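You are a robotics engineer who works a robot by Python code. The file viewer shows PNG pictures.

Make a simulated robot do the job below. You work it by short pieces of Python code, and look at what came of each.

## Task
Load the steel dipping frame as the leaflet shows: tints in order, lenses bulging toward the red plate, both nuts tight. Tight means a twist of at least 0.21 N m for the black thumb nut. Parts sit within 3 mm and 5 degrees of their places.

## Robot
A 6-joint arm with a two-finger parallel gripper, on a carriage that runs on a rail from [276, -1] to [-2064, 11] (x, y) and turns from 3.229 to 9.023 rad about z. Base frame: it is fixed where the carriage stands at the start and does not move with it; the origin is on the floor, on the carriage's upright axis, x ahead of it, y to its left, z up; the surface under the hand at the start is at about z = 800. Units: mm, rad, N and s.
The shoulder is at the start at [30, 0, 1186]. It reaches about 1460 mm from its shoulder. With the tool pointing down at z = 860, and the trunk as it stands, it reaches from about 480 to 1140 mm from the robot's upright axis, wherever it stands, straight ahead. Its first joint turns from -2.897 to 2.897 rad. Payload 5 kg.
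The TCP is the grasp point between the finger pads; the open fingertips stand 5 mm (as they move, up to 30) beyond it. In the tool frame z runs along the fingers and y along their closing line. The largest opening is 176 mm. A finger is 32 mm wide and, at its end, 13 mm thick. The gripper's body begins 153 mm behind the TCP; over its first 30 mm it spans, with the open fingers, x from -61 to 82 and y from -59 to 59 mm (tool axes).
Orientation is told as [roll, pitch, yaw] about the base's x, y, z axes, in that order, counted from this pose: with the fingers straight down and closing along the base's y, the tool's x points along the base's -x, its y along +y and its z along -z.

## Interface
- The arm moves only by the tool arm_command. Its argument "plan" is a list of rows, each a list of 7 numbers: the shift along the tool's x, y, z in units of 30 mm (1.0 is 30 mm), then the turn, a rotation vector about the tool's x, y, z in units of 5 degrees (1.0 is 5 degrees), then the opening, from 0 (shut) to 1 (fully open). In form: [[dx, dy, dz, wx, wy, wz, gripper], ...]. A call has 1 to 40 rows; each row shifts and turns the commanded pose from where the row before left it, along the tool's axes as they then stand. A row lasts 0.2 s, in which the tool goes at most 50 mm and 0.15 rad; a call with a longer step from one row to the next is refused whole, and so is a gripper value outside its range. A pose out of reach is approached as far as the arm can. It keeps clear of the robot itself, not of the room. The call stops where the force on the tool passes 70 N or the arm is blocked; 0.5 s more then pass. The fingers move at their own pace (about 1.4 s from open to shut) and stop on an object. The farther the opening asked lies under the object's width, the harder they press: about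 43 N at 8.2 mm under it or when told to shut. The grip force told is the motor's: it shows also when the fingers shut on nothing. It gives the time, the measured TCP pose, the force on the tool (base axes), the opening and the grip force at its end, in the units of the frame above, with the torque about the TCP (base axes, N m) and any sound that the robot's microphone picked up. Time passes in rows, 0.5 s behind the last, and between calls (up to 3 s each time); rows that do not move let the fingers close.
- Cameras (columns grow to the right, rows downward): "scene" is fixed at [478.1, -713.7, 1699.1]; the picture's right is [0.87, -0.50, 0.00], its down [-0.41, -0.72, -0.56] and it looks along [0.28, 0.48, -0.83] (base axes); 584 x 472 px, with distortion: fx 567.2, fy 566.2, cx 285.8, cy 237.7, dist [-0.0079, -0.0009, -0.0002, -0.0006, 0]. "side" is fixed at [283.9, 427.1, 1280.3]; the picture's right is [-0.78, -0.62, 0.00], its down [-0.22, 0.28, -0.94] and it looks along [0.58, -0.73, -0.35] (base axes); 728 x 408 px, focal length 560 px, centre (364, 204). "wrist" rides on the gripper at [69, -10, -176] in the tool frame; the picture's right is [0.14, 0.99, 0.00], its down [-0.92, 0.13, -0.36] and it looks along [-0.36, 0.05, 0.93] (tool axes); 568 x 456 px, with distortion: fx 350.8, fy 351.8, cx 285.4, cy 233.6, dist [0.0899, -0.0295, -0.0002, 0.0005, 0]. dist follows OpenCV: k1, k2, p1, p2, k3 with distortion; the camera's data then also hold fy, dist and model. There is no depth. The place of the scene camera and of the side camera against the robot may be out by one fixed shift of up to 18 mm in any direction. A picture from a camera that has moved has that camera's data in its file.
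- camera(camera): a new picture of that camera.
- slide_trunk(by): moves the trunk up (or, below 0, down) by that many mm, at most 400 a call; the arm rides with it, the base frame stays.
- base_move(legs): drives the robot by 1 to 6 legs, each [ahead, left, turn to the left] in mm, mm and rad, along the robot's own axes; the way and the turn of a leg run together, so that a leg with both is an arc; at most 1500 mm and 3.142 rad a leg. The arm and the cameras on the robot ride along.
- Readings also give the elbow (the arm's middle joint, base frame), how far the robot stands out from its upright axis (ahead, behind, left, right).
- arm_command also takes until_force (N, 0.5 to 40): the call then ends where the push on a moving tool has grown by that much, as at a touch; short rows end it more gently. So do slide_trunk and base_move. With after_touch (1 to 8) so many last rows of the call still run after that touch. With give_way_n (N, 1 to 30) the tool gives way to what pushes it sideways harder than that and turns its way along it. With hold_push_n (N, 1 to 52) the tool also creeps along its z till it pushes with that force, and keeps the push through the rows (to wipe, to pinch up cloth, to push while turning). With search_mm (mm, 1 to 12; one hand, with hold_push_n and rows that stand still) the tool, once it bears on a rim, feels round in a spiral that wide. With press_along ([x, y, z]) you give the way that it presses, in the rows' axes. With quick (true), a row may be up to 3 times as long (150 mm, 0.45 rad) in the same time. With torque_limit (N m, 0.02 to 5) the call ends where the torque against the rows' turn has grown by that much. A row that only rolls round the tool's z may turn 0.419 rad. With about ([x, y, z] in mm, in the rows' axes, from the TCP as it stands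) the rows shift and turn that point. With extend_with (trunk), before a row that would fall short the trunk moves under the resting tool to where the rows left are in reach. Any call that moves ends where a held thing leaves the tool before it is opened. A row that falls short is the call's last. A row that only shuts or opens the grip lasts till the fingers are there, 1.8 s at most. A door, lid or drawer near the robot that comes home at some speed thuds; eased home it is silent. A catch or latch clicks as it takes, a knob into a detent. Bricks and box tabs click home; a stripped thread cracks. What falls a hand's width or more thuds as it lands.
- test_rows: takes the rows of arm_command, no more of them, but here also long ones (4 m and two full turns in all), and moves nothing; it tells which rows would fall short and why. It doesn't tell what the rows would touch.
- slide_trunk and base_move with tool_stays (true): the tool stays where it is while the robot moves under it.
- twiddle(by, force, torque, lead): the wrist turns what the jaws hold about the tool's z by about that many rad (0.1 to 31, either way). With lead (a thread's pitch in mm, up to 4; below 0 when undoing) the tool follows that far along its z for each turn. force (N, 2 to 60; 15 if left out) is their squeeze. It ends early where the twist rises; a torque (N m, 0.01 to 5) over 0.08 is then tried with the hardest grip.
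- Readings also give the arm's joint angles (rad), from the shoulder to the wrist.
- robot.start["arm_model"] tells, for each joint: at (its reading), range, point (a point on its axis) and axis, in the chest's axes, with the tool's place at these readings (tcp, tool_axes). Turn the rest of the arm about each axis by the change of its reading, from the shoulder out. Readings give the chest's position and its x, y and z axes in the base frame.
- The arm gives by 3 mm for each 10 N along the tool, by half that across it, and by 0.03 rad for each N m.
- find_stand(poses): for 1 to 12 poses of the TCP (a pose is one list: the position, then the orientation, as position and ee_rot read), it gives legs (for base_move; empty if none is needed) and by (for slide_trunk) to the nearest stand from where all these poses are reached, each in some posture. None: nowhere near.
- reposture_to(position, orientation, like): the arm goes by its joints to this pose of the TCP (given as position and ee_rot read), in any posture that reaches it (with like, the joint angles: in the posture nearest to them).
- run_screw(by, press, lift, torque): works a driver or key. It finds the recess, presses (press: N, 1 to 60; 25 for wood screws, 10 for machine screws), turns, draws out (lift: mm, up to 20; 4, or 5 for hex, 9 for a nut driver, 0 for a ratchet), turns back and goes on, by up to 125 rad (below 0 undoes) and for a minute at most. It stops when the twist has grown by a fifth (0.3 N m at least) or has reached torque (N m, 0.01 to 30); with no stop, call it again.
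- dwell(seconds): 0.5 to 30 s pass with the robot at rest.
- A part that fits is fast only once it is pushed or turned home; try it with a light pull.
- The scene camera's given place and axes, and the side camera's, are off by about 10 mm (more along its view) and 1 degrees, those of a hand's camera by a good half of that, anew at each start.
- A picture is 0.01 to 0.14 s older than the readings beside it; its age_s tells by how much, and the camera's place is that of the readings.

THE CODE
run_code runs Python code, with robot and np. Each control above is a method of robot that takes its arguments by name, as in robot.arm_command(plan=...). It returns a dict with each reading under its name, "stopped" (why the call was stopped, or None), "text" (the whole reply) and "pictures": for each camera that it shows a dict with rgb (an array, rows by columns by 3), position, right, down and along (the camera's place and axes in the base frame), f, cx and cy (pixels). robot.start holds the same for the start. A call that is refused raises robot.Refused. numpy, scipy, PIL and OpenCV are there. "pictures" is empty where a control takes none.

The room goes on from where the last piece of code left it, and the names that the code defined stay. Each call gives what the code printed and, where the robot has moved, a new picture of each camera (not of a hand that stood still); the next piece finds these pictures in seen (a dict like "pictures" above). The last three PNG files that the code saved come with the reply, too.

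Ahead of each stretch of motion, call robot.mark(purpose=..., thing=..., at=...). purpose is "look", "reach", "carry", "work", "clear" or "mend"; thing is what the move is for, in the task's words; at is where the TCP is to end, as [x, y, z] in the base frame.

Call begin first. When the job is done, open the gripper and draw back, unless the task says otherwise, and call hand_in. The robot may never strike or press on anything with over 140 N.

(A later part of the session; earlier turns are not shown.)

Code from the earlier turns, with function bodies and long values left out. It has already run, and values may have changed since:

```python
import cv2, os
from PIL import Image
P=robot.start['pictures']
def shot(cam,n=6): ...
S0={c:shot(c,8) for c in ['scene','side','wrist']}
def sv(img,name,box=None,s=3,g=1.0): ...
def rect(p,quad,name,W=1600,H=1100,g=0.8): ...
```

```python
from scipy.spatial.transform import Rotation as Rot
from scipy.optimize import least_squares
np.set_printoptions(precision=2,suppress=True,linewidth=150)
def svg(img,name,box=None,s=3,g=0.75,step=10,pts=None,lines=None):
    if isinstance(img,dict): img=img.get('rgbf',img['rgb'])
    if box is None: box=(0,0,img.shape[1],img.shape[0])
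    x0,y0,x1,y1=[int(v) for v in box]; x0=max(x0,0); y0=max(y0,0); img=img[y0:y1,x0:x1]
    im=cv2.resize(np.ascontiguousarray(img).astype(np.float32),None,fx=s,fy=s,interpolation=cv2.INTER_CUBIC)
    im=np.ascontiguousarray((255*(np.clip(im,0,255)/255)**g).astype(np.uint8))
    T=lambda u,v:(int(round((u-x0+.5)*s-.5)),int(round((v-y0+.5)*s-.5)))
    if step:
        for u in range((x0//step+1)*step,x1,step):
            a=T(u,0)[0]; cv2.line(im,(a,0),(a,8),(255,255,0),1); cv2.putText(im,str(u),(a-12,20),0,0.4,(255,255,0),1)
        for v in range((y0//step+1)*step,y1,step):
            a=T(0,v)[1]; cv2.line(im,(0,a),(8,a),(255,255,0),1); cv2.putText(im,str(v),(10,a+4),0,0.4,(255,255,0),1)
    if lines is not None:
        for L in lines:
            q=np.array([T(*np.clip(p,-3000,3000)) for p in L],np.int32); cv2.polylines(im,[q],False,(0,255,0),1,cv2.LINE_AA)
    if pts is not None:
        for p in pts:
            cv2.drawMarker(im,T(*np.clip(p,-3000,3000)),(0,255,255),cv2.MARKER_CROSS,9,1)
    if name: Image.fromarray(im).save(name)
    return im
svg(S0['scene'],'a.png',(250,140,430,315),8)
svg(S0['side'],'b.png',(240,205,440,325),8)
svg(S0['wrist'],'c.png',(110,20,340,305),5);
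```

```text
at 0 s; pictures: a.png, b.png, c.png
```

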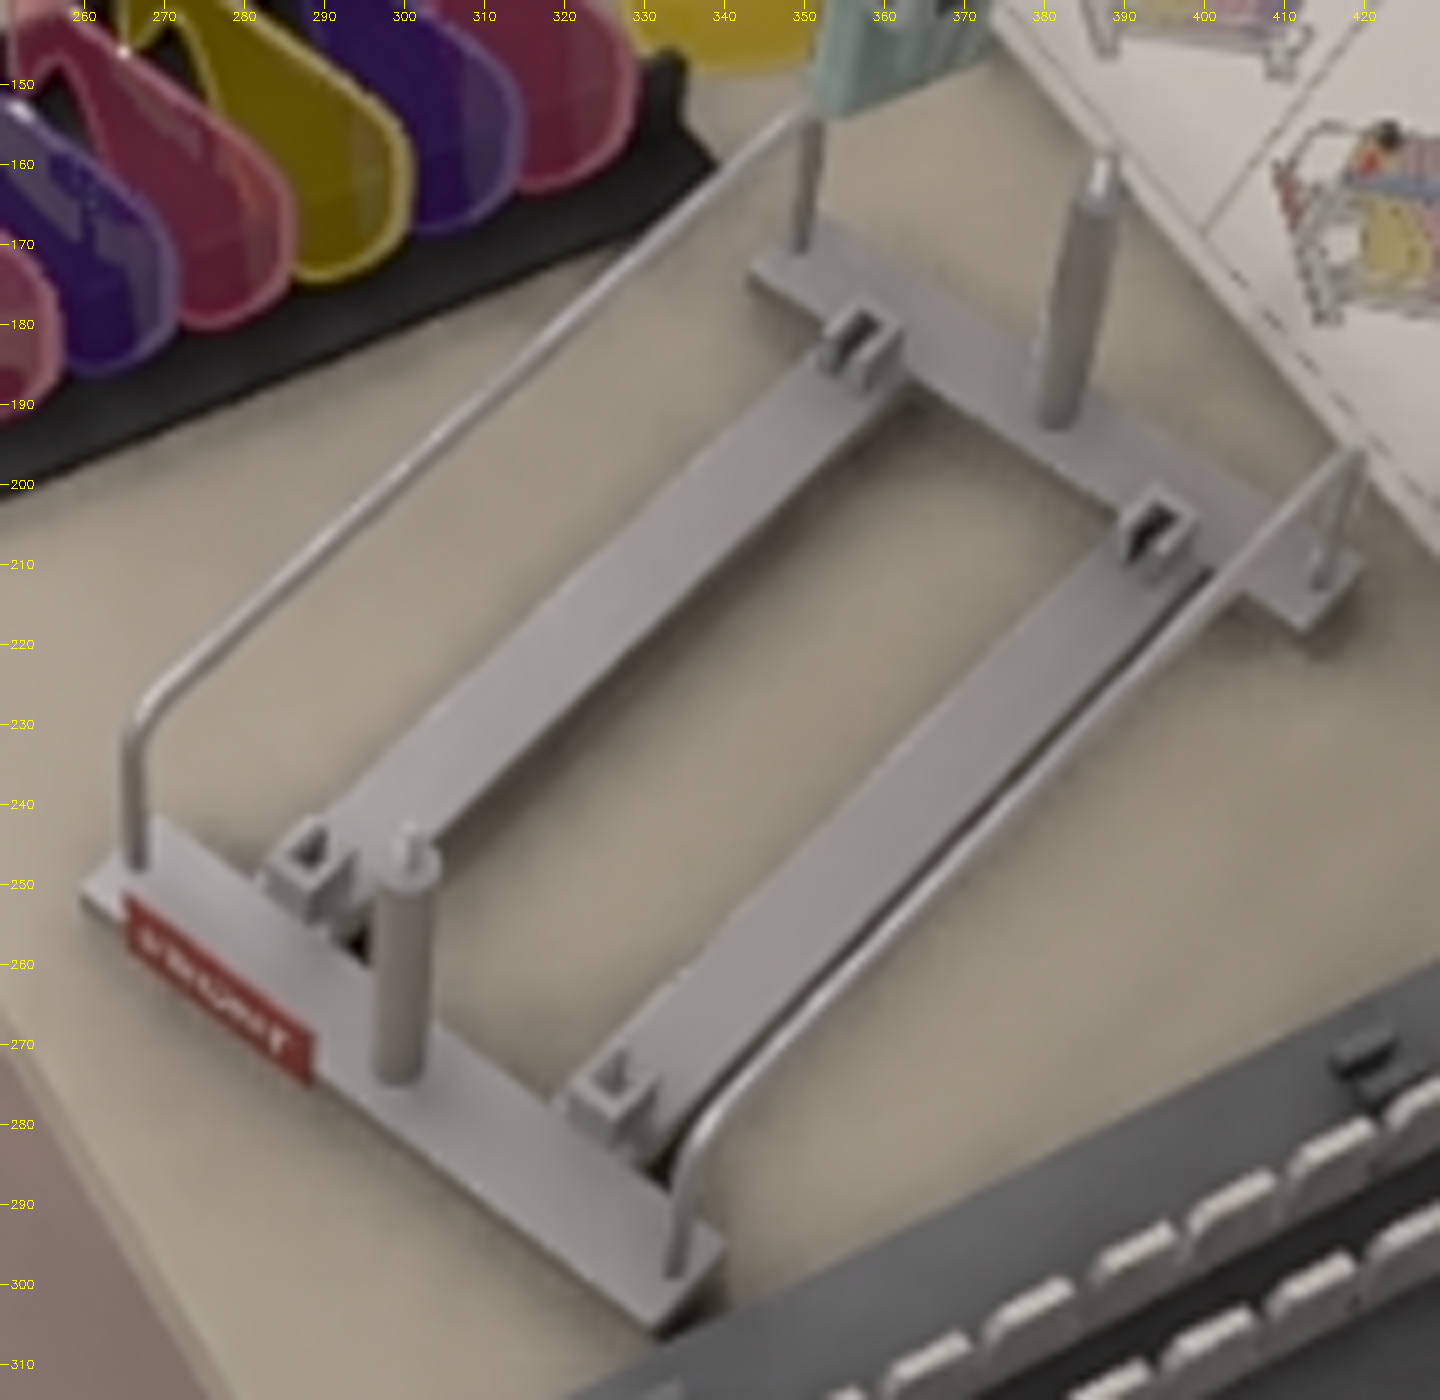

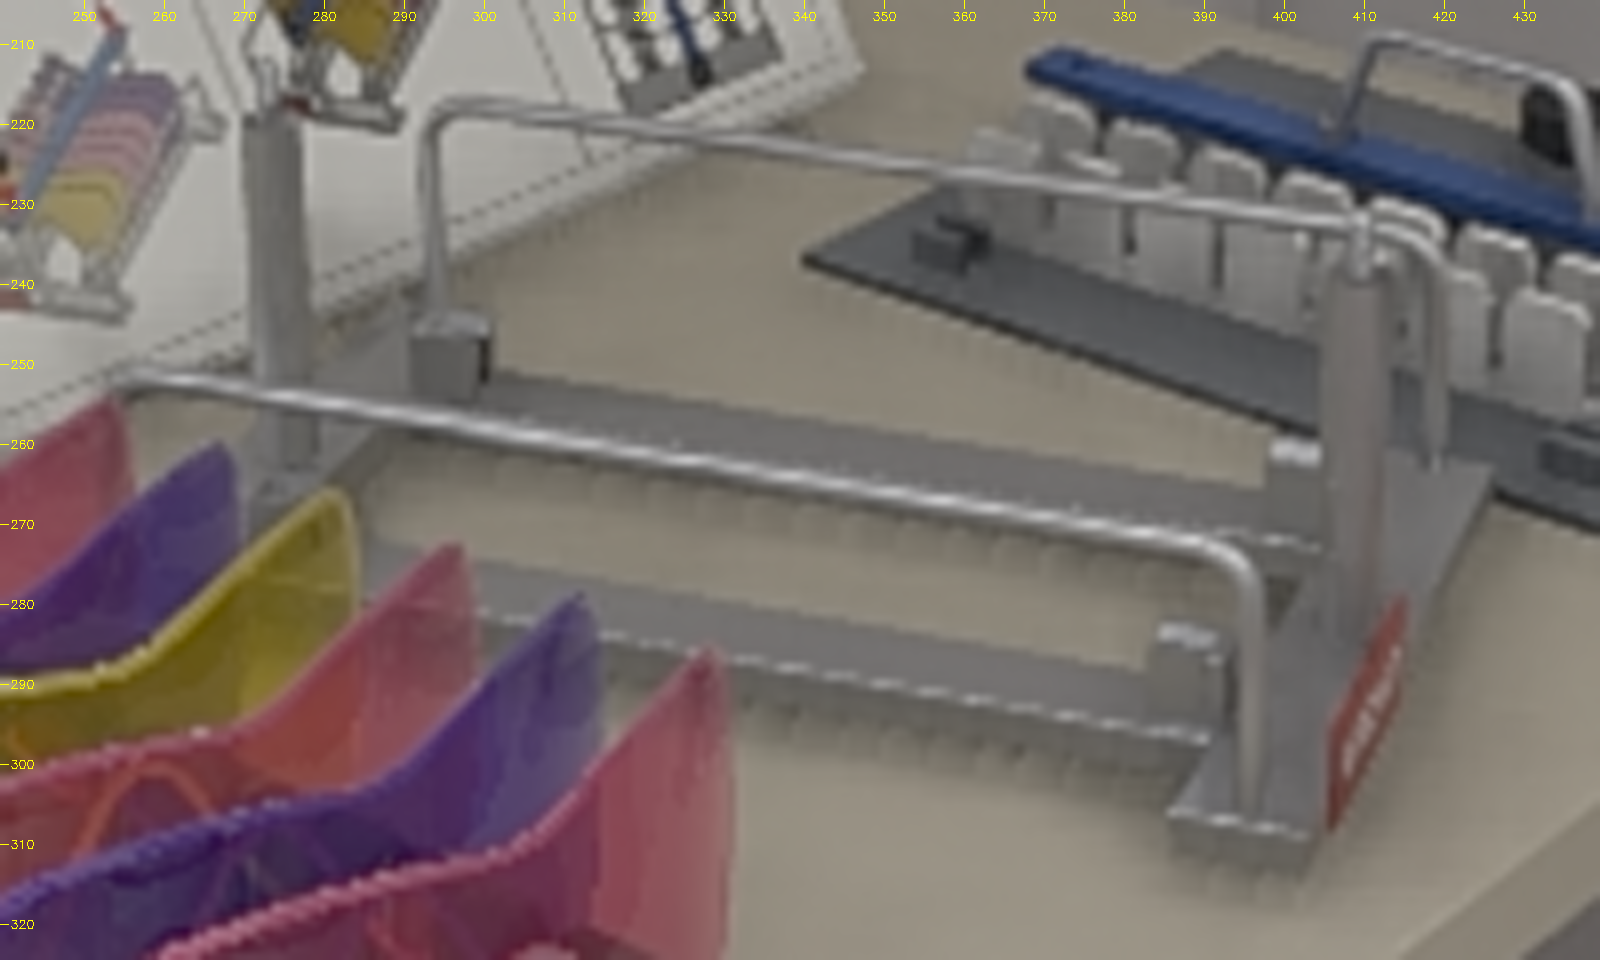

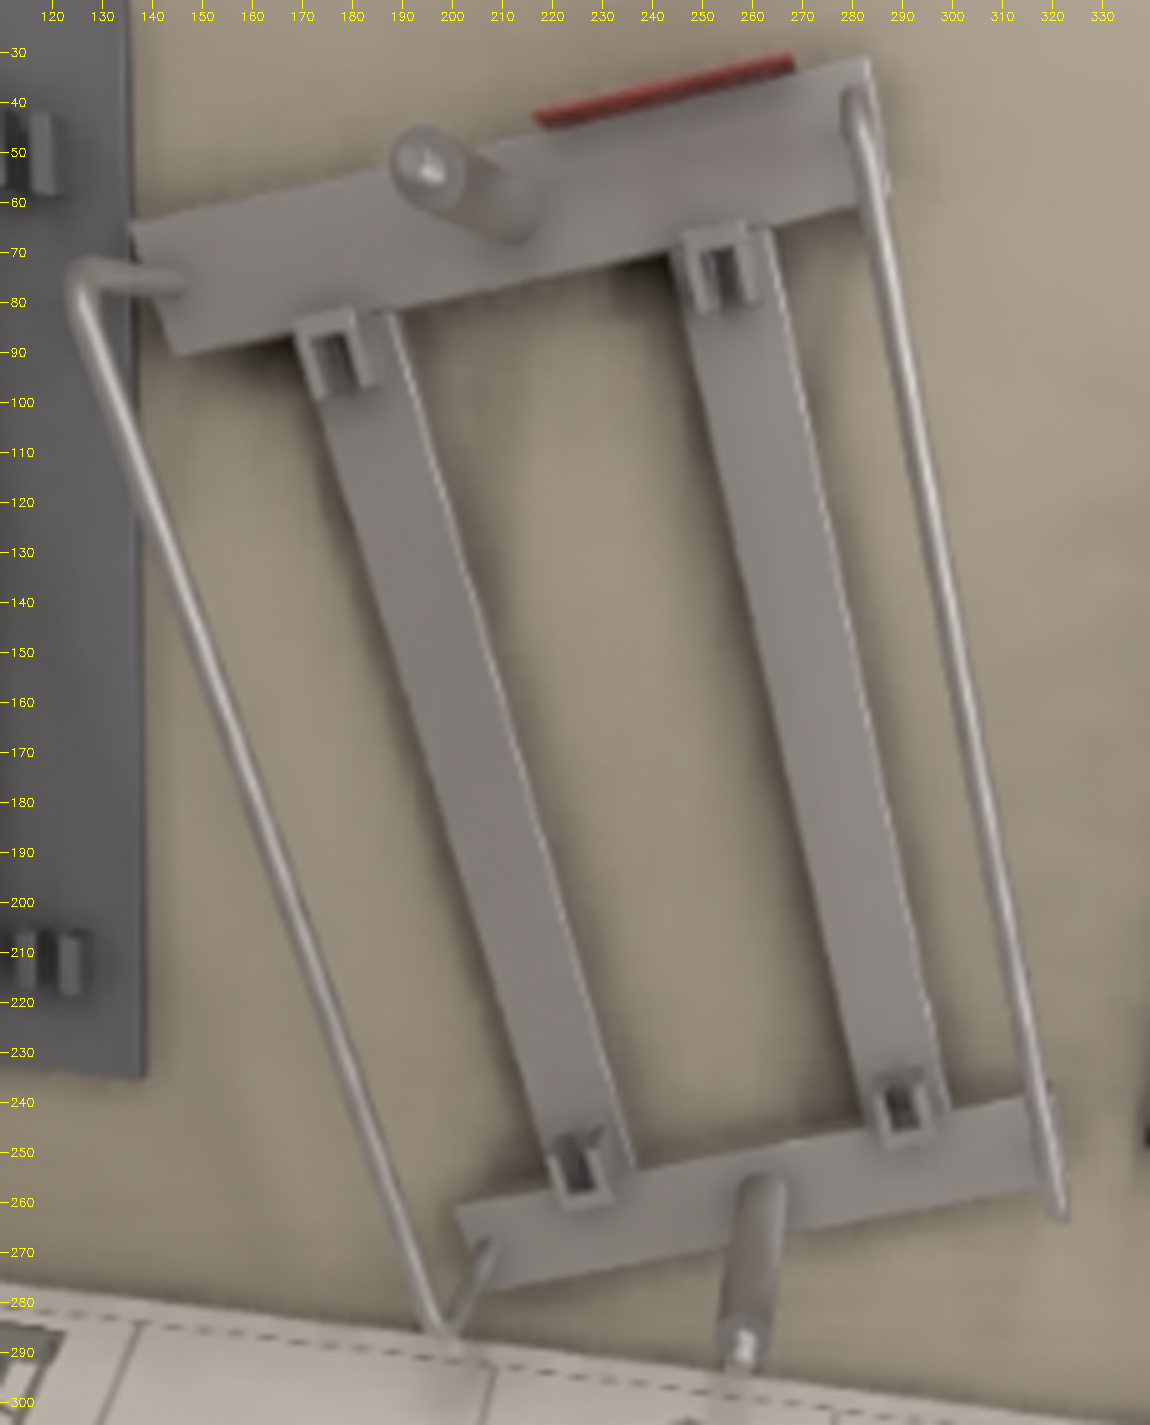

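```python
svg(S0['scene'],'a.png',(200,85,380,215),8)
svg(S0['wrist'],'b.png',(325,50,545,345),5)
svg(S0['wrist'],'c.png',(0,0,160,290),5);
```

```text
at 0 s; pictures: a.png, b.png, c.png
```

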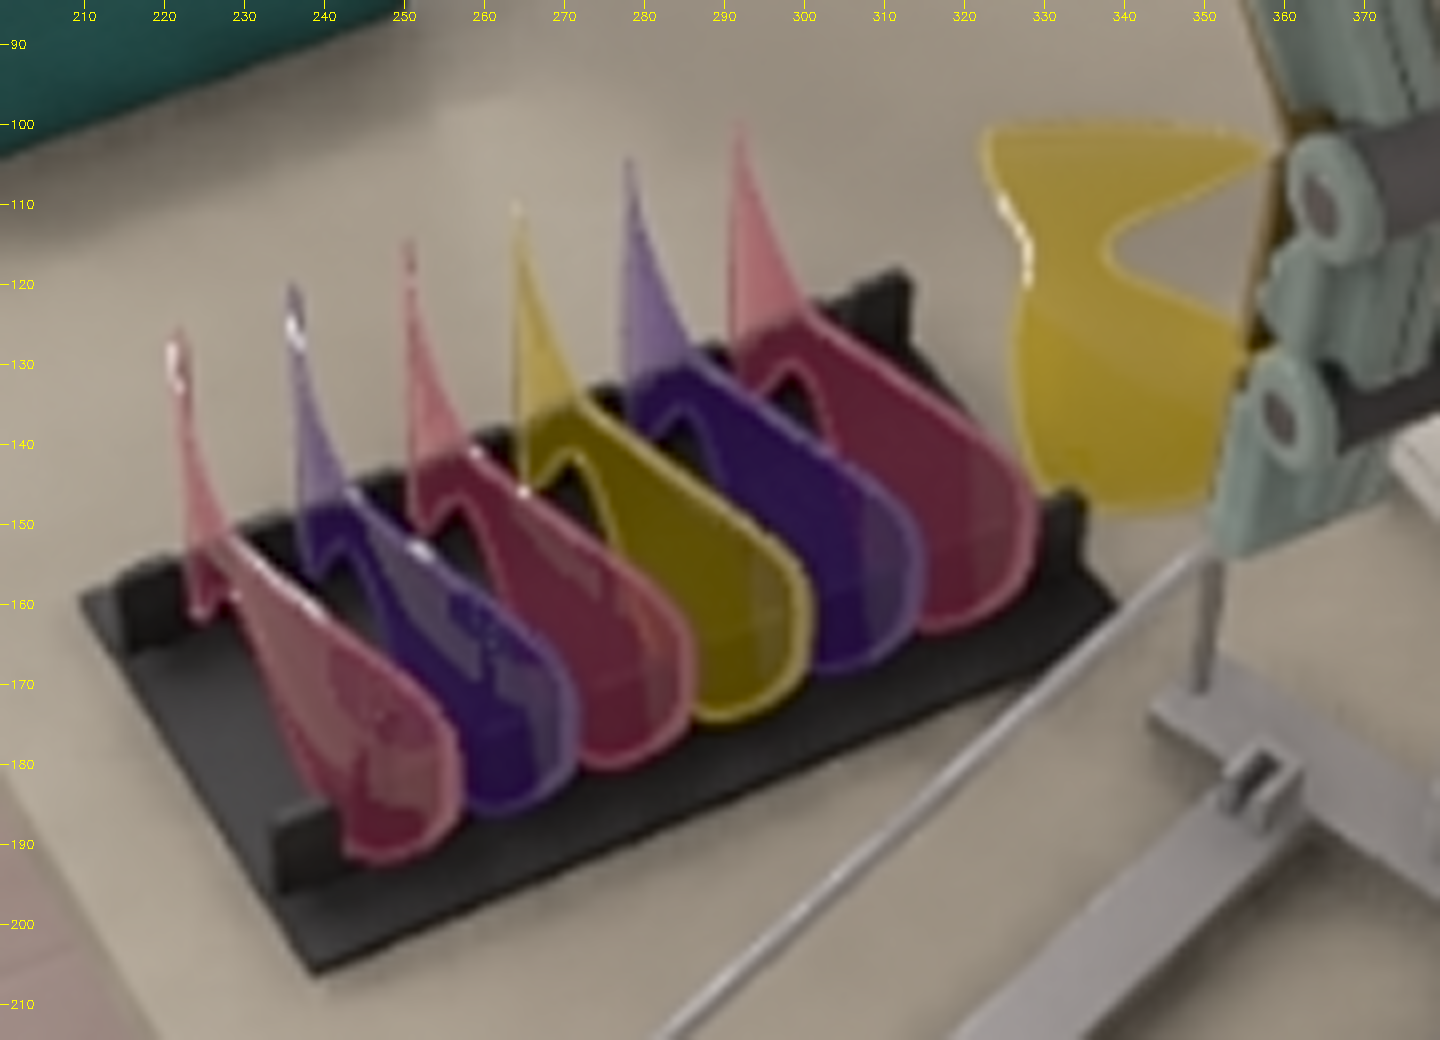

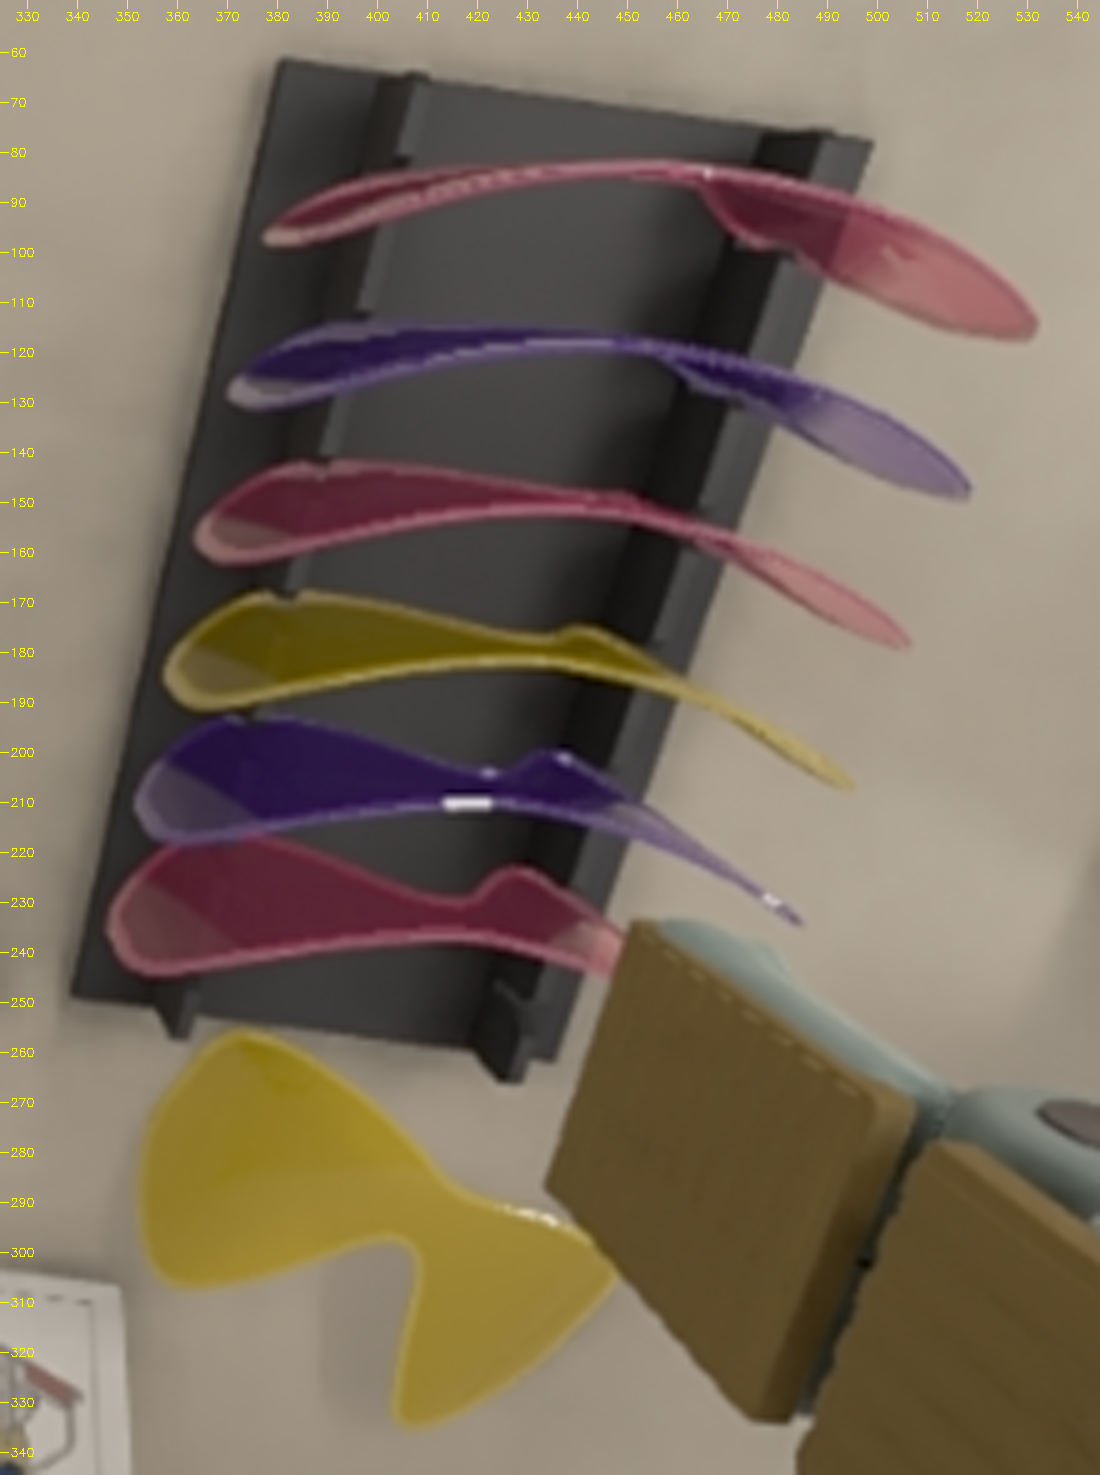

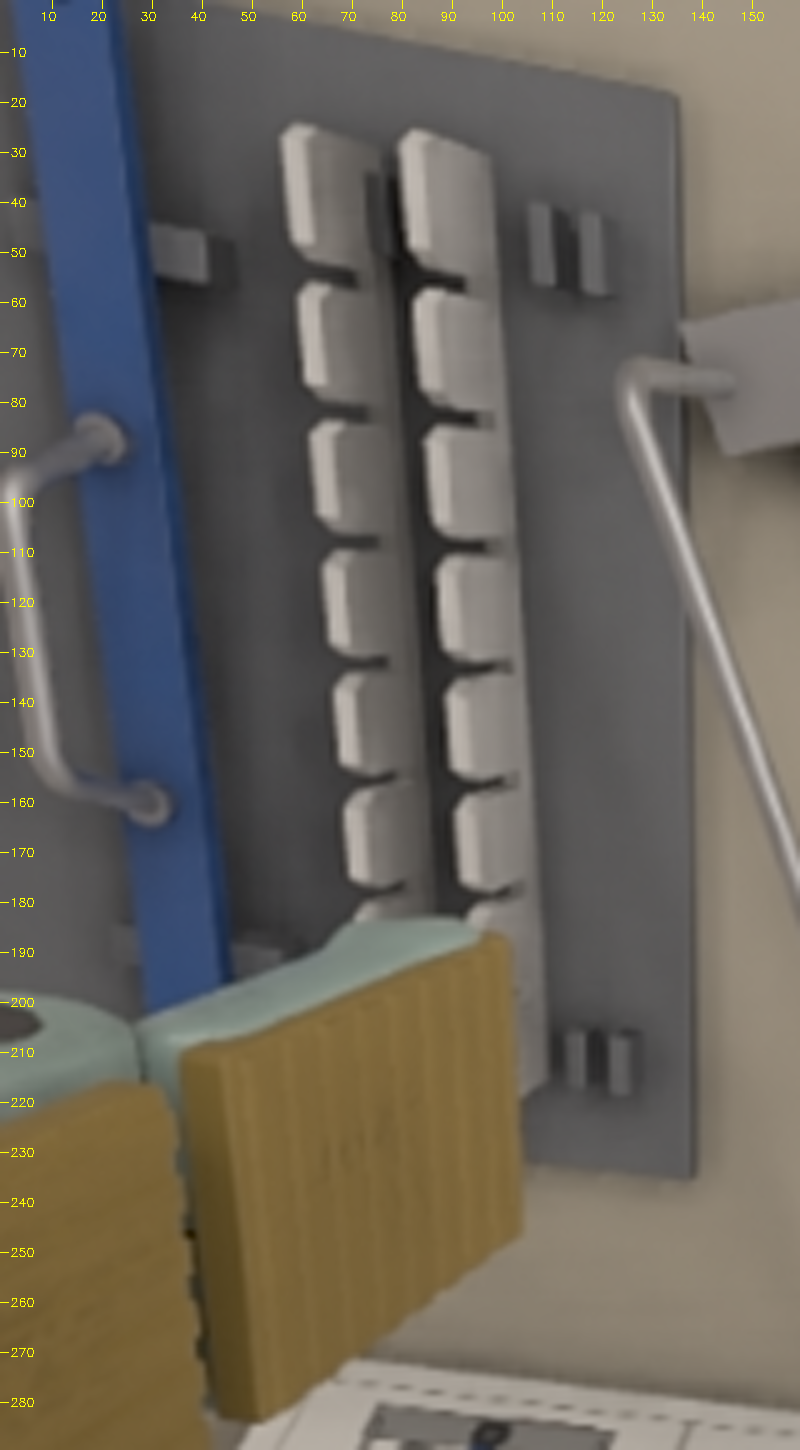

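```python
R0=np.diag([-1.,1,-1])
def Rof(e): return Rot.from_euler('xyz',e).as_matrix()@R0
def eof(R): return Rot.from_matrix(R@R0).as_euler('xyz')
def orth(M):
    U,_,Vt=np.linalg.svd(M); return U@Vt
CAL={'scene':np.zeros(6),'side':np.zeros(6),'wrist':np.zeros(6)}
V={}
def addview(name,p,cam):
    p['cam']=cam; p['Rc']=orth(np.array([p['right'],p['down'],p['along']]).T); p['d']=np.zeros(6); V[name]=p; return p
addview('sc0',S0['scene'],'scene');addview('sd0',S0['side'],'side');addview('w0',S0['wrist'],'wrist')
def campose(p,cal=None,d=None):
    c=CAL[p['cam']] if cal is None else cal
    c=c+(p['d'] if d is None else d)
    return p['Rc']@Rot.from_rotvec(c[3:]).as_matrix(), np.array(p['position'])+p['Rc']@c[:3]
def proj(p,X,cal=None,d=None):
    if isinstance(p,str): p=V[p]
    R,t=campose(p,cal,d); X=np.asarray(X,float); q=(X-t)@R
    x=q[...,0]/q[...,2]; y=q[...,1]/q[...,2]
    if 'dist' in p:
        k1,k2,p1,p2,k3=p['dist']; r2=np.minimum(x*x+y*y,2.5); k=1+k1*r2+k2*r2*r2
        x,y=x*k+2*p1*x*y+p2*(r2+2*x*x), y*k+p1*(r2+2*y*y)+2*p2*x*y
    return np.stack([p['f']*x+p['cx'],p.get('fy',p['f'])*y+p['cy']],-1)
def ray(p,uv):
    if isinstance(p,str): p=V[p]
    K=np.array([[p['f'],0,p['cx']],[0,p.get('fy',p['f']),p['cy']],[0,0,1]])
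    q=cv2.undistortPointsIter(np.array([[uv]],float),K,np.array(p.get('dist',np.zeros(5)),float),None,None,(3,50,1e-9))[0,0]
    R,t=campose(p); d=R@np.array([q[0],q[1],1]); return t,d/np.linalg.norm(d)
def onz(p,uv,z):
    t,d=ray(p,uv); return t+d*(z-t[2])/d[2]
def tri(obs):
    A=np.zeros((3,3));b=np.zeros(3)
    for k,uv in obs.items():
        t,d=ray(k,uv); M=np.eye(3)-np.outer(d,d); A+=M; b+=M@t
    return np.linalg.solve(A,b)
OBS={}
def Z(x0,y0,s): return lambda X,Y:(x0+(X+.5)/s-.5,y0+(Y+.5)/s-.5)
def ob(view,crop,**kw):
    z=Z(*crop)
    for k,v in kw.items(): OBS.setdefault(k,{})[view]=z(*v)
ob('sc0',(250,140,8),FLo=(80,888),FLi=(160,815),FRo=(653,1326),FRi=(727,1245),BLi=(750,265),BRi=(1302,628),BRo=(1364,567),PF=(410,825),PB=(1108,155),RL=(126,897),RR=(314,1040))
ob('w0',(110,20,5),FLo=(868,59),FRo=(130,224),FRi=(175,356),BRi=(456,1208),BLi=(1052,1090),PF=(420,160),PB=(740,1368),RL=(793,57),RR=(535,115))
ob('sd0',(240,205,8),FLi=(1168,812),FLo=(1312,835),FRo=(1494,468),PF=(1362,215),PB=(265,60),RL=(1330,732),RR=(1405,595))
ob('sc0',(295,245,7),T1=(107,528),T2=(945,103),T3=(1410,685),T4=(525,1192),H1=(368,880),H2=(1228,413),N1=(781,1097),N2=(1011,858),LF=(1408,302),HB1=(680,707),HB2=(955,558))
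ob('sd0',(320,180,7),T2=(142,400),T1=(900,655),T4=(1228,423),T3=(513,217),H1=(1104,440),H2=(383,231),N1=(1067,320),N2=(813,260),LF=(196,236),HB1=(838,355),HB2=(610,288))
ob('w0',(0,0,5),T1=(678,95),T2=(695,1177),LF=(348,1360),HB1=(100,438),HB2=(147,803))
ob('sc0',(200,85,8),K1=(80,598),K2=(315,970),K3=(1120,603))
ob('w0',(325,50,5),K2=(281,59),K1=(873,142),K3=(72,995),K4=(555,1061),LL=(120,1287))
ob('sd0',(105,230,6),K4=(381,583),K1=(1043,985),K2=(1466,682))
PT={}
def BA(extra=None,verbose=True,sig=0.4):
    names=[k for k in OBS if len(OBS[k])>1]
    wv=[k for k in V if V[k]['cam']=='wrist' and any(k in OBS[n] for n in names)]
    cams=['scene','side','wrist']
    x0=np.concatenate([CAL[c] for c in cams]+[V[k]['d'] for k in wv]+[tri(OBS[n]) for n in names])
    byv={}
    for i,n in enumerate(names):
        for v,uv in OBS[n].items(): byv.setdefault(v,[]).append((i,uv))
    byv={v:(np.array([a for a,b in l]),np.array([b for a,b in l])) for v,l in byv.items()}
    def un(x):
        cal={c:x[6*i:6*i+6] for i,c in enumerate(cams)}
        d={k:x[18+6*i:24+6*i] for i,k in enumerate(wv)}
        return cal,d,x[18+6*len(wv):].reshape(-1,3)
    def f(x):
        cal,d,X=un(x); r=[]
        for v,(i,uv) in byv.items():
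            e=((proj(V[v],X[i],cal[V[v]['cam']],d.get(v,np.zeros(6)))-uv)/sig).ravel()
            r.append(np.sign(e)*np.sqrt(8*(np.sqrt(1+e*e/4)-1)+1e-18))
        for c in cams: r.append(cal[c]/(np.array([12,12,16,.017,.017,.017]) if c!='wrist' else np.array([4,4,6,.009,.009,.009])))
        for k in wv: r.append(d[k]/np.array([.4,.4,.4,.0012,.0012,.0012]))
        if extra: r.append(np.array(extra(dict(zip(names,X)),cal)))
        return np.concatenate(r)
    xs=np.concatenate([[1,1,1,.002,.002,.002]]*(3+len(wv))+[np.ones(3*len(names))])
    s=least_squares(lambda y:f(y*xs),x0/xs,diff_step=None)
    cal,d,X=un(s.x*xs)
    C=np.linalg.inv(s.jac.T@s.jac); sd=np.sqrt(np.diag(C))*xs
    for c in cams: CAL[c]=cal[c].copy()
    for k in wv: V[k]['d']=d[k].copy()
    _,_,SX=un(sd)
    for i,n in enumerate(names):
        PT[n]=X[i].copy()
        if verbose: print(n,X[i].round(1),SX[i].round(1),' '.join('%s:%.1f'%(v,np.linalg.norm(proj(v,X[i])-uv)) for v,uv in OBS[n].items()))
    for i,c in enumerate(cams): print(c,CAL[c][:3],np.degrees(CAL[c][3:]),'sd',sd[6*i:6*i+3],np.degrees(sd[6*i+3:6*i+6]))
def ex(P,cal):
    r=[]
    for g in (['T1','T2','T3','T4'],['K1','K2','K3','K4'],['FLo','FLi','FRo','FRi','BLi','BRi','BRo','BLo'],['PF','PB'],['H1','H2']):
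        zz=np.array([P[k][2] for k in g if k in P]); r+=list((zz-zz.mean())/0.2)
    return r
BA(ex)
```

```text
FLo [ 703.2 -220.6  823.3] [4.4 4.  8.6] sc0:0.2 w0:0.4 sd0:0.9
FLi [ 729.  -211.3  823.3] [4.4 4.1 8.6] sc0:0.2 sd0:0.2
FRo [ 759.4 -379.4  823.3] [4.6 4.8 8.6] sc0:0.1 w0:0.1 sd0:0.3
FRi [ 784.7 -370.4  823.3] [4.7 4.8 8.6] sc0:0.5 w0:0.3
BLi [ 936.9 -137.8  823.3] [5.7 4.5 8.6] sc0:0.3 w0:0.2
BRi [ 993.8 -296.9  823.3] [6.3 4.7 8.6] sc0:0.4 w0:0.3
PF [ 743.2 -293.8  919.2] [4.3 4.1 7.5] sc0:0.8 w0:0.2 sd0:0.2
PB [ 977.1 -212.4  919.2] [5.9 4.3 7.5] sc0:0.4 w0:0.2 sd0:0.6
RL [ 707.5 -235.7  838. ] [4.3 4.  8.4] sc0:0.2 w0:0.1 sd0:0.4
RR [ 725.8 -289.   839.3] [4.4 4.2 8.4] sc0:0.2 w0:0.2 sd0:0.3
T1 [ 715.  -381.7  815. ] [4.5 4.8 8.7] sc0:0.3 sd0:0.4 w0:0.3
T2 [ 970.  -384.1  815. ] [6.2 5.2 8.7] sc0:0.2 sd0:0.3 w0:0.1
T3 [ 968.9 -570.7  815. ] [6.5 7.  8.7] sc0:0.0 sd0:0.0
T4 [ 714.  -567.8  815. ] [5.  6.7 8.7] sc0:0.1 sd0:0.2
H1 [ 717.2 -494.5  834.3] [4.7 5.9 8.5] sc0:0.1 sd0:0.3
H2 [ 966.5 -496.6  834.3] [6.3 6.2 8.5] sc0:0.1 sd0:0.3
N1 [ 772.8 -580.2  827.5] [5.1 6.9 8.7] sc0:0.1 sd0:0.1
N2 [ 850.1 -561.6  832.9] [5.5 6.7 8.6] sc0:0.1 sd0:0.2
LF [1043.  -486.6  807.7] [7.1 6.3 9. ] sc0:0.6 sd0:4.5 w0:3.0
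HB1 [ 802.1 -496.   838.5] [5.  5.9 8.5] sc0:0.3 sd0:0.9 w0:0.3
HB2 [ 881.3 -496.9  838.5] [5.5 6.  8.5] sc0:0.4 sd0:0.9 w0:0.4
K1 [717.8  30.9 817. ] [4.6 5.4 8.7] sc0:0.4 w0:0.1 sd0:0.2
K2 [ 717.1 -106.2  817. ] [4.4 4.3 8.7] sc0:0.2 w0:0.2 sd0:0.2
K3 [ 951.5 -106.4  817.1] [5.8 4.7 8.7] sc0:2.1 w0:0.8
K4 [952.9  29.8 817.1] [6.  5.7 8.7] w0:0.2 sd0:0.2
scene [ -4.04   4.12 -13.94] [-0.62  0.09 -0.73] sd [ 5.82  6.26 10.9 ] [0.23 0.28 0.32]
side [ 4.83 -8.59 10.  ] [-0.14  0.51 -0.26] sd [ 6.21  6.51 11.11] [0.15 0.35 0.18]
wrist [1.47 0.41 3.11] [-0.04  0.17  0.16] sd [3.72 3.69 5.18] [0.25 0.24 0.35]
at 0 s; pictures: none, as the robot has not moved
```

```python
del OBS['LF']; del OBS['K3']['sc0']
def ex0(P,cal): return ex(P,cal)+[(P['T1'][2]-803)/3]
BA(ex0,False)
for k in PT: print(k,PT[k])
svg(S0['side'],'a.png',(245,0,400,155),8)
svg(S0['scene'],'b.png',(265,0,410,165),8)
z=Z(295,245,7); w=Z(0,0,5); s=Z(320,180,7)
for nm,o in dict(c1t1={'sc0':z(305,553),'w0':w(414,192),'sd0':s(885,463)},c2t1={'sc0':z(366,628),'w0':w(297,188),'sd0':s(922,432)},c1t4={'sc0':z(589,402),'w0':w(447,605)},c2t4={'sc0':z(655,473),'w0':w(336,600)},c1t8={'sc0':z(942,214),'sd0':s(318,295)},c2t8={'sc0':z(1012,286),'sd0':s(363,262)},
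   jawA={'sc0':z(255,494),'w0':w(594,252),'sd0':s(815,566)},jawB={'sc0':z(277,527),'w0':w(542,245)}).items():
    X=tri(o); print(nm,X,[np.linalg.norm(proj(v,X)-uv).round(1) for v,uv in o.items()])
z=Z(250,140,8); w=Z(110,20,5); s=Z(240,205,8)
for nm,o in dict(sFL={'sc0':z(310,850),'w0':w(717,270),'sd0':s(1183,640)},sFR={'sc0':z(612,1080),'w0':w(330,355)},sBL={'sc0':z(858,325),'w0':w(902,1112)},sBR={'sc0':z(1153,517),'w0':w(578,1173),'sd0':s(452,325)},
   shF={'sc0':z(408,868),'w0':w(428,168),'sd0':s(1357,274)},shB={'sc0':z(1100,192),'w0':w(745,1340),'sd0':s(272,112)}).items():
    X=tri(o); print(nm,X,[np.linalg.norm(proj(v,X)-uv).round(1) for v,uv in o.items()])
```

```text
scene [ -1.76  13.1  -20.63] [-0.46 -0.18 -0.69] sd [5.85 5.19 9.67] [0.24 0.28 0.32]
side [3.05 3.39 0.14] [ 0.04  0.67 -0.29] sd [6.2  3.79 8.86] [0.15 0.35 0.18]
wrist [1.47 0.54 7.41] [0.45 0.33 0.22] sd [3.72 3.69 4.06] [0.26 0.24 0.35]
FLo [ 699.82 -219.66  812.61]
FLi [ 726.03 -209.94  812.59]
FRo [ 756.87 -380.87  812.58]
FRi [ 782.58 -371.65  812.58]
BLi [ 936.58 -135.73  812.6 ]
BRi [ 993.93 -296.82  812.6 ]
PF [ 741.19 -294.33  909.46]
PB [ 977.77 -211.56  909.47]
RL [ 704.27 -235.03  827.42]
RR [ 722.92 -289.17  828.74]
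T1 [ 711.81 -383.14  804.67]
T2 [ 969.54 -385.03  804.66]
T3 [ 968.5  -574.79  804.72]
T4 [ 710.79 -572.15  804.7 ]
H1 [ 714.11 -497.83  824.33]
H2 [ 966.11 -499.8   824.29]
N1 [ 770.26 -584.66  817.61]
N2 [ 848.37 -565.79  823.16]
LF [1042.97 -486.61  807.7 ]
HB1 [ 800.3  -499.03  827.75]
HB2 [ 880.44 -499.69  827.61]
K1 [714.5   36.07 806.17]
K2 [ 713.83 -103.26  806.17]
K3 [ 951.48 -106.4   817.11]
K4 [952.69  33.86 806.2 ]
c1t1 [ 741.77 -424.61  836.02] [np.float64(0.2), np.float64(0.4), np.float64(0.3)]
c2t1 [ 744.36 -448.14  835.9 ] [np.float64(0.3), np.float64(0.4), np.float64(0.1)]
c1t4 [ 823.19 -424.47  836.88] [np.float64(0.2), np.float64(0.3)]
c2t4 [ 826.08 -448.2   836.98] [np.float64(0.3), np.float64(0.5)]
c1t8 [ 932.79 -423.17  835.17] [np.float64(0.2), np.float64(0.1)]
c2t8 [ 935.1  -448.74  836.83] [np.float64(0.4), np.float64(0.3)]
jawA [ 745.95 -397.7   814.71] [np.float64(0.1), np.float64(0.6), np.float64(0.3)]
jawB [ 745.83 -408.49  816.03] [np.float64(0.2), np.float64(0.4)]
sFL [ 747.11 -245.71  828.99] [np.float64(0.5), np.float64(1.5), np.float64(0.9)]
sFR [ 776.03 -331.35  829.61] [np.float64(0.5), np.float64(0.7)]
sBL [ 940.4  -177.58  832.16] [np.float64(0.1), np.float64(0.1)]
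sBR [ 971.62 -260.97  829.24] [np.float64(0.2), np.float64(0.8), np.float64(0.4)]
shF [ 741.43 -295.74  895.24] [np.float64(0.1), np.float64(0.6), np.float64(0.3)]
shB [ 977.29 -211.79  897.15] [np.float64(0.3), np.float64(0.4), np.float64(0.2)]
at 0 s; pictures: a.png, b.png
```

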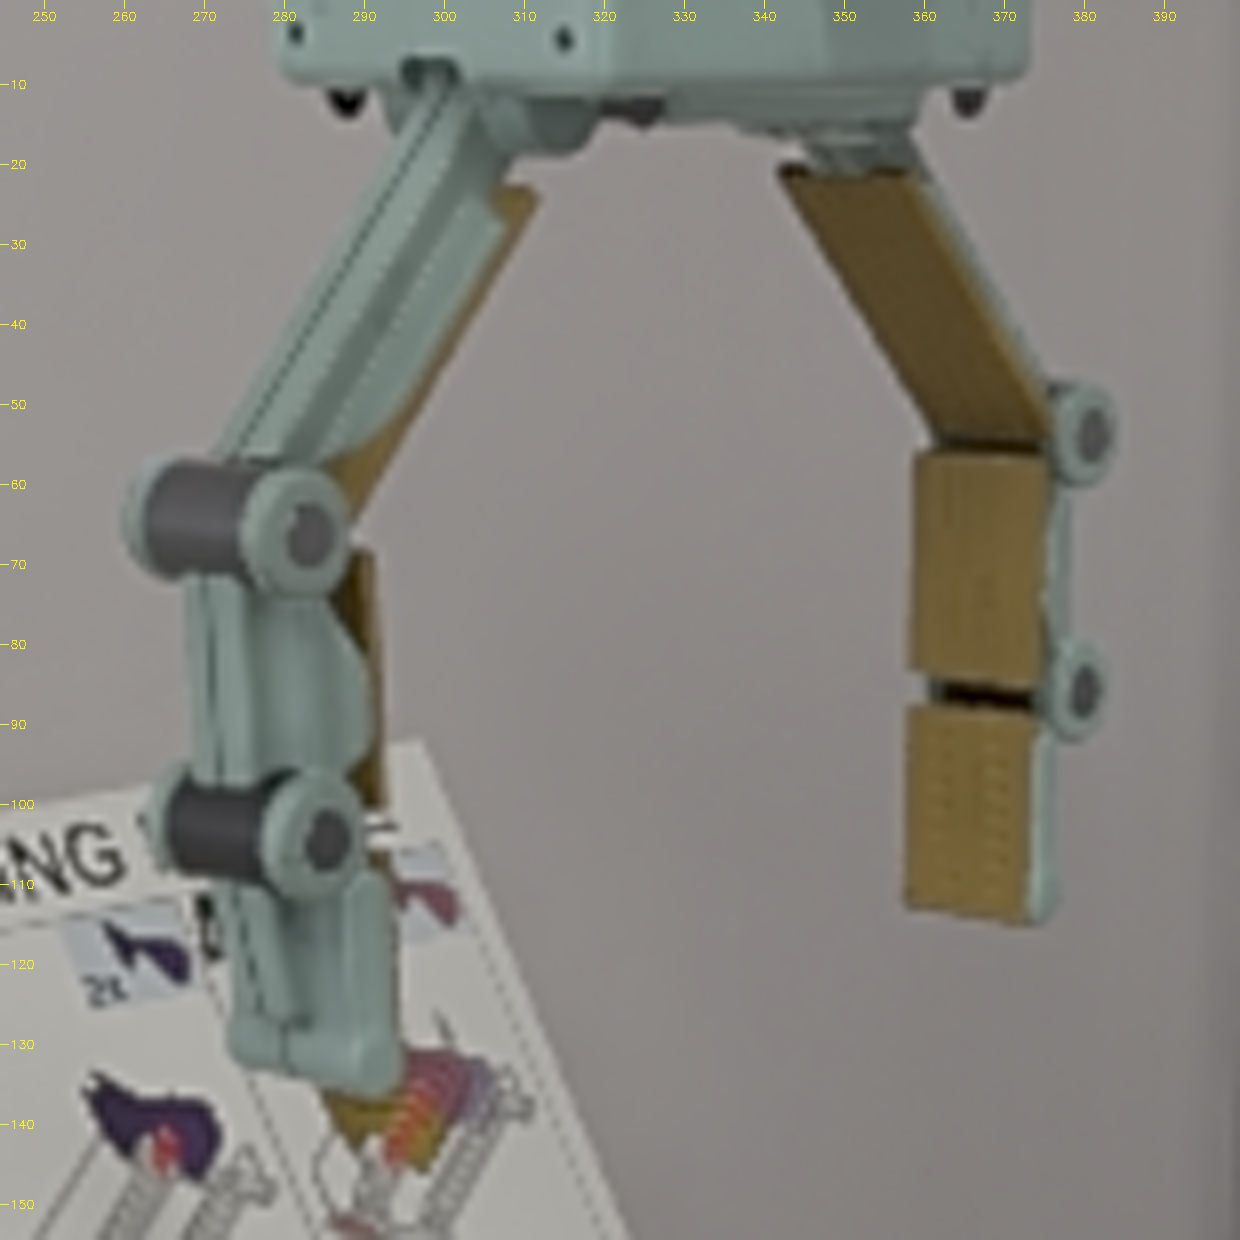

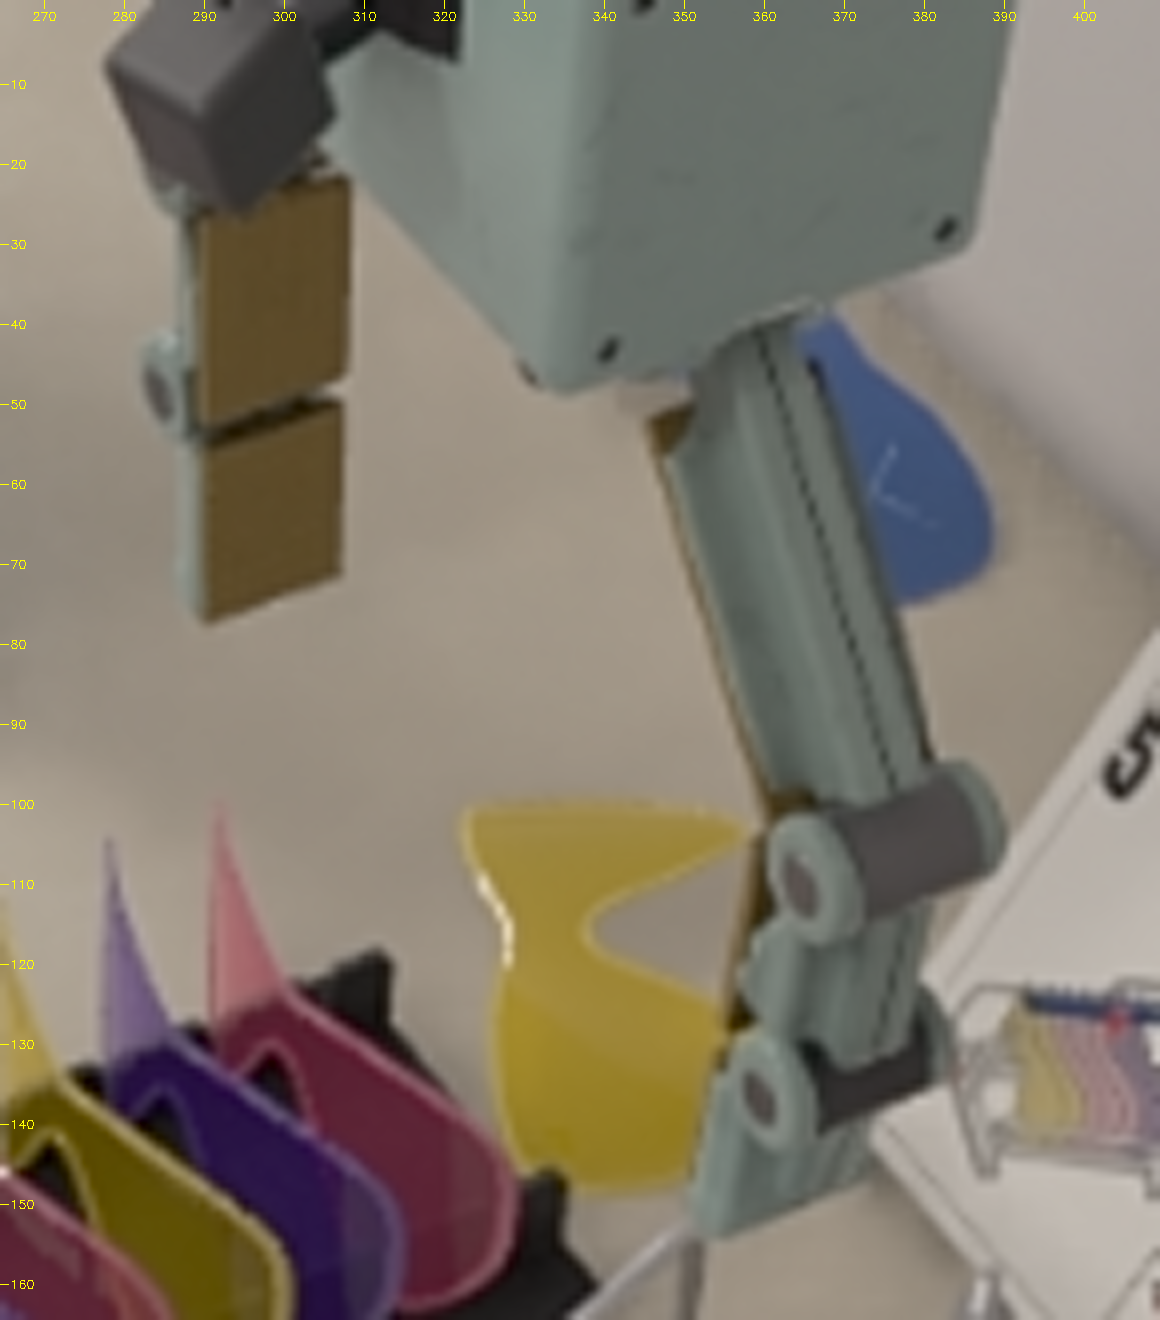

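```python
ob('sc0',(265,0,8),gLm=(205,623),gLp=(342,573),hLm=(203,447),hLp=(343,400))
ob('w0',(325,50,5),gLm=(632,920),gLp=(545,1186),hLm=(882,1100),hLp=(760,1418))
ob('sd0',(245,0,8),gRp=(905,906),gRm=(1030,925),hRp=(908,707),hRm=(1035,714))
ob('w0',(0,0,5),gRm=(510,935),gRp=(523,1235),hRm=(222,1050),hRp=(262,1420))
tcp0=np.array(robot.start['position'])
def exf(P,cal):
    r=[]
    for a in 'gh':
        for s_,sy in (('L',1),('R',-1)):
            m,p=P[a+s_+'m']-tcp0,P[a+s_+'p']-tcp0
            r+=[(m[0]+p[0])/2/.6,(m[1]-sy*88.1)/.6,(p[1]-sy*88.1)/.6,(m[2]-p[2])/.3]
            if a=='g': r+=[(m[2]+5)/1.,(p[2]+5)/1.]
    return r
def ex1(P,cal): return ex(P,cal)+exf(P,cal)
BA(ex1)
```

```text
FLo [ 699.3 -219.3  814. ] [0.9 1.  2.3] sc0:0.1 w0:0.3 sd0:0.6
FLi [ 725.3 -209.8  814. ] [1.  1.2 2.3] sc0:0.3 sd0:0.2
FRo [ 755.6 -378.7  814. ] [1.  1.3 2.3] sc0:0.1 w0:0.1 sd0:0.1
FRi [ 781.  -369.5  814. ] [1.  1.3 2.3] sc0:0.5 w0:0.3
BLi [ 933.1 -136.3  814. ] [1.5 1.1 2.3] sc0:0.4 w0:0.2
BRi [ 989.7 -295.5  814. ] [1.8 1.2 2.3] sc0:0.3 w0:0.3
PF [ 740.2 -293.2  909.4] [0.7 0.8 1.7] sc0:0.5 w0:0.2 sd0:0.2
PB [ 974.  -211.2  909.4] [1.5 0.8 1.7] sc0:0.5 w0:0.1 sd0:0.5
RL [ 703.7 -234.5  828.6] [0.9 1.  2.3] sc0:0.2 w0:0.2 sd0:0.6
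RR [ 722.1 -288.1  829.9] [0.9 1.  2.3] sc0:0.3 w0:0.2 sd0:0.2
T1 [ 711.1 -380.9  806.5] [1.1 1.3 2.4] sc0:0.5 sd0:0.2 w0:0.4
T2 [ 965.5 -382.5  806.5] [1.7 1.5 2.4] sc0:0.3 sd0:0.3 w0:0.2
T3 [ 964.  -569.5  806.6] [2.  2.5 2.4] sc0:0.1 sd0:0.4
T4 [ 710.1 -567.4  806.6] [1.6 2.3 2.4] sc0:0.3 sd0:0.4
H1 [ 713.4 -494.2  825.9] [1.4 1.9 2.3] sc0:0.1 sd0:0.2
H2 [ 961.8 -495.7  825.9] [1.9 2.1 2.3] sc0:0.2 sd0:0.2
N1 [ 768.6 -579.6  819.6] [1.6 2.3 2.5] sc0:0.0 sd0:0.1
N2 [ 845.6 -560.9  825. ] [1.6 2.3 2.5] sc0:0.2 sd0:0.2
HB1 [ 798.4 -495.3  829.3] [1.3 1.8 2.3] sc0:0.2 sd0:0.5 w0:0.2
HB2 [ 877.5 -495.8  829.2] [1.4 1.9 2.3] sc0:0.2 sd0:0.4 w0:0.2
K1 [713.8  33.6 807.3] [1.2 1.8 2.5] sc0:0.3 w0:0.1 sd0:0.1
K2 [ 713.2 -104.2  807.3] [1.  1.2 2.5] sc0:0.3 w0:0.4 sd0:0.3
K4 [949.2  31.4 807.3] [1.9 1.8 2.5] w0:0.2 sd0:0.2
gLm [ 818.6 -116.3 1091. ] [0.5 0.4 0.7] sc0:0.2 w0:0.1
gLp [ 849.7 -116.3 1091. ] [0.5 0.4 0.7] sc0:0.1 w0:0.1
hLm [ 817.9 -116.1 1133.3] [0.5 0.4 1. ] sc0:0.3 w0:0.1
hLp [ 848.2 -116.  1133.3] [0.5 0.4 1. ] sc0:0.2 w0:0.1
gRp [ 849.9 -292.1 1090.5] [0.5 0.4 0.7] sd0:0.3 w0:0.2
gRm [ 818.2 -292.  1090.6] [0.4 0.4 0.7] sd0:0.5 w0:0.2
hRp [ 848.8 -292.8 1131.9] [0.5 0.4 0.8] sd0:0.8 w0:0.1
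hRm [ 817.5 -292.8 1132. ] [0.4 0.4 0.8] sd0:0.4 w0:0.1
scene [-1.73 17.24 -6.73] [-0.22 -0.24 -0.73] sd [3.75 3.2  4.52] [0.19 0.23 0.18]
side [2.81 4.42 8.93] [ 0.05  0.73 -0.38] sd [3.29 2.57 5.14] [0.15 0.21 0.12]
wrist [ 2.09 -1.62 10.66] [0.5  0.31 0.22] sd [0.84 0.66 0.81] [0.15 0.19 0.19]
at 0 s; pictures: none, as the robot has not moved
```

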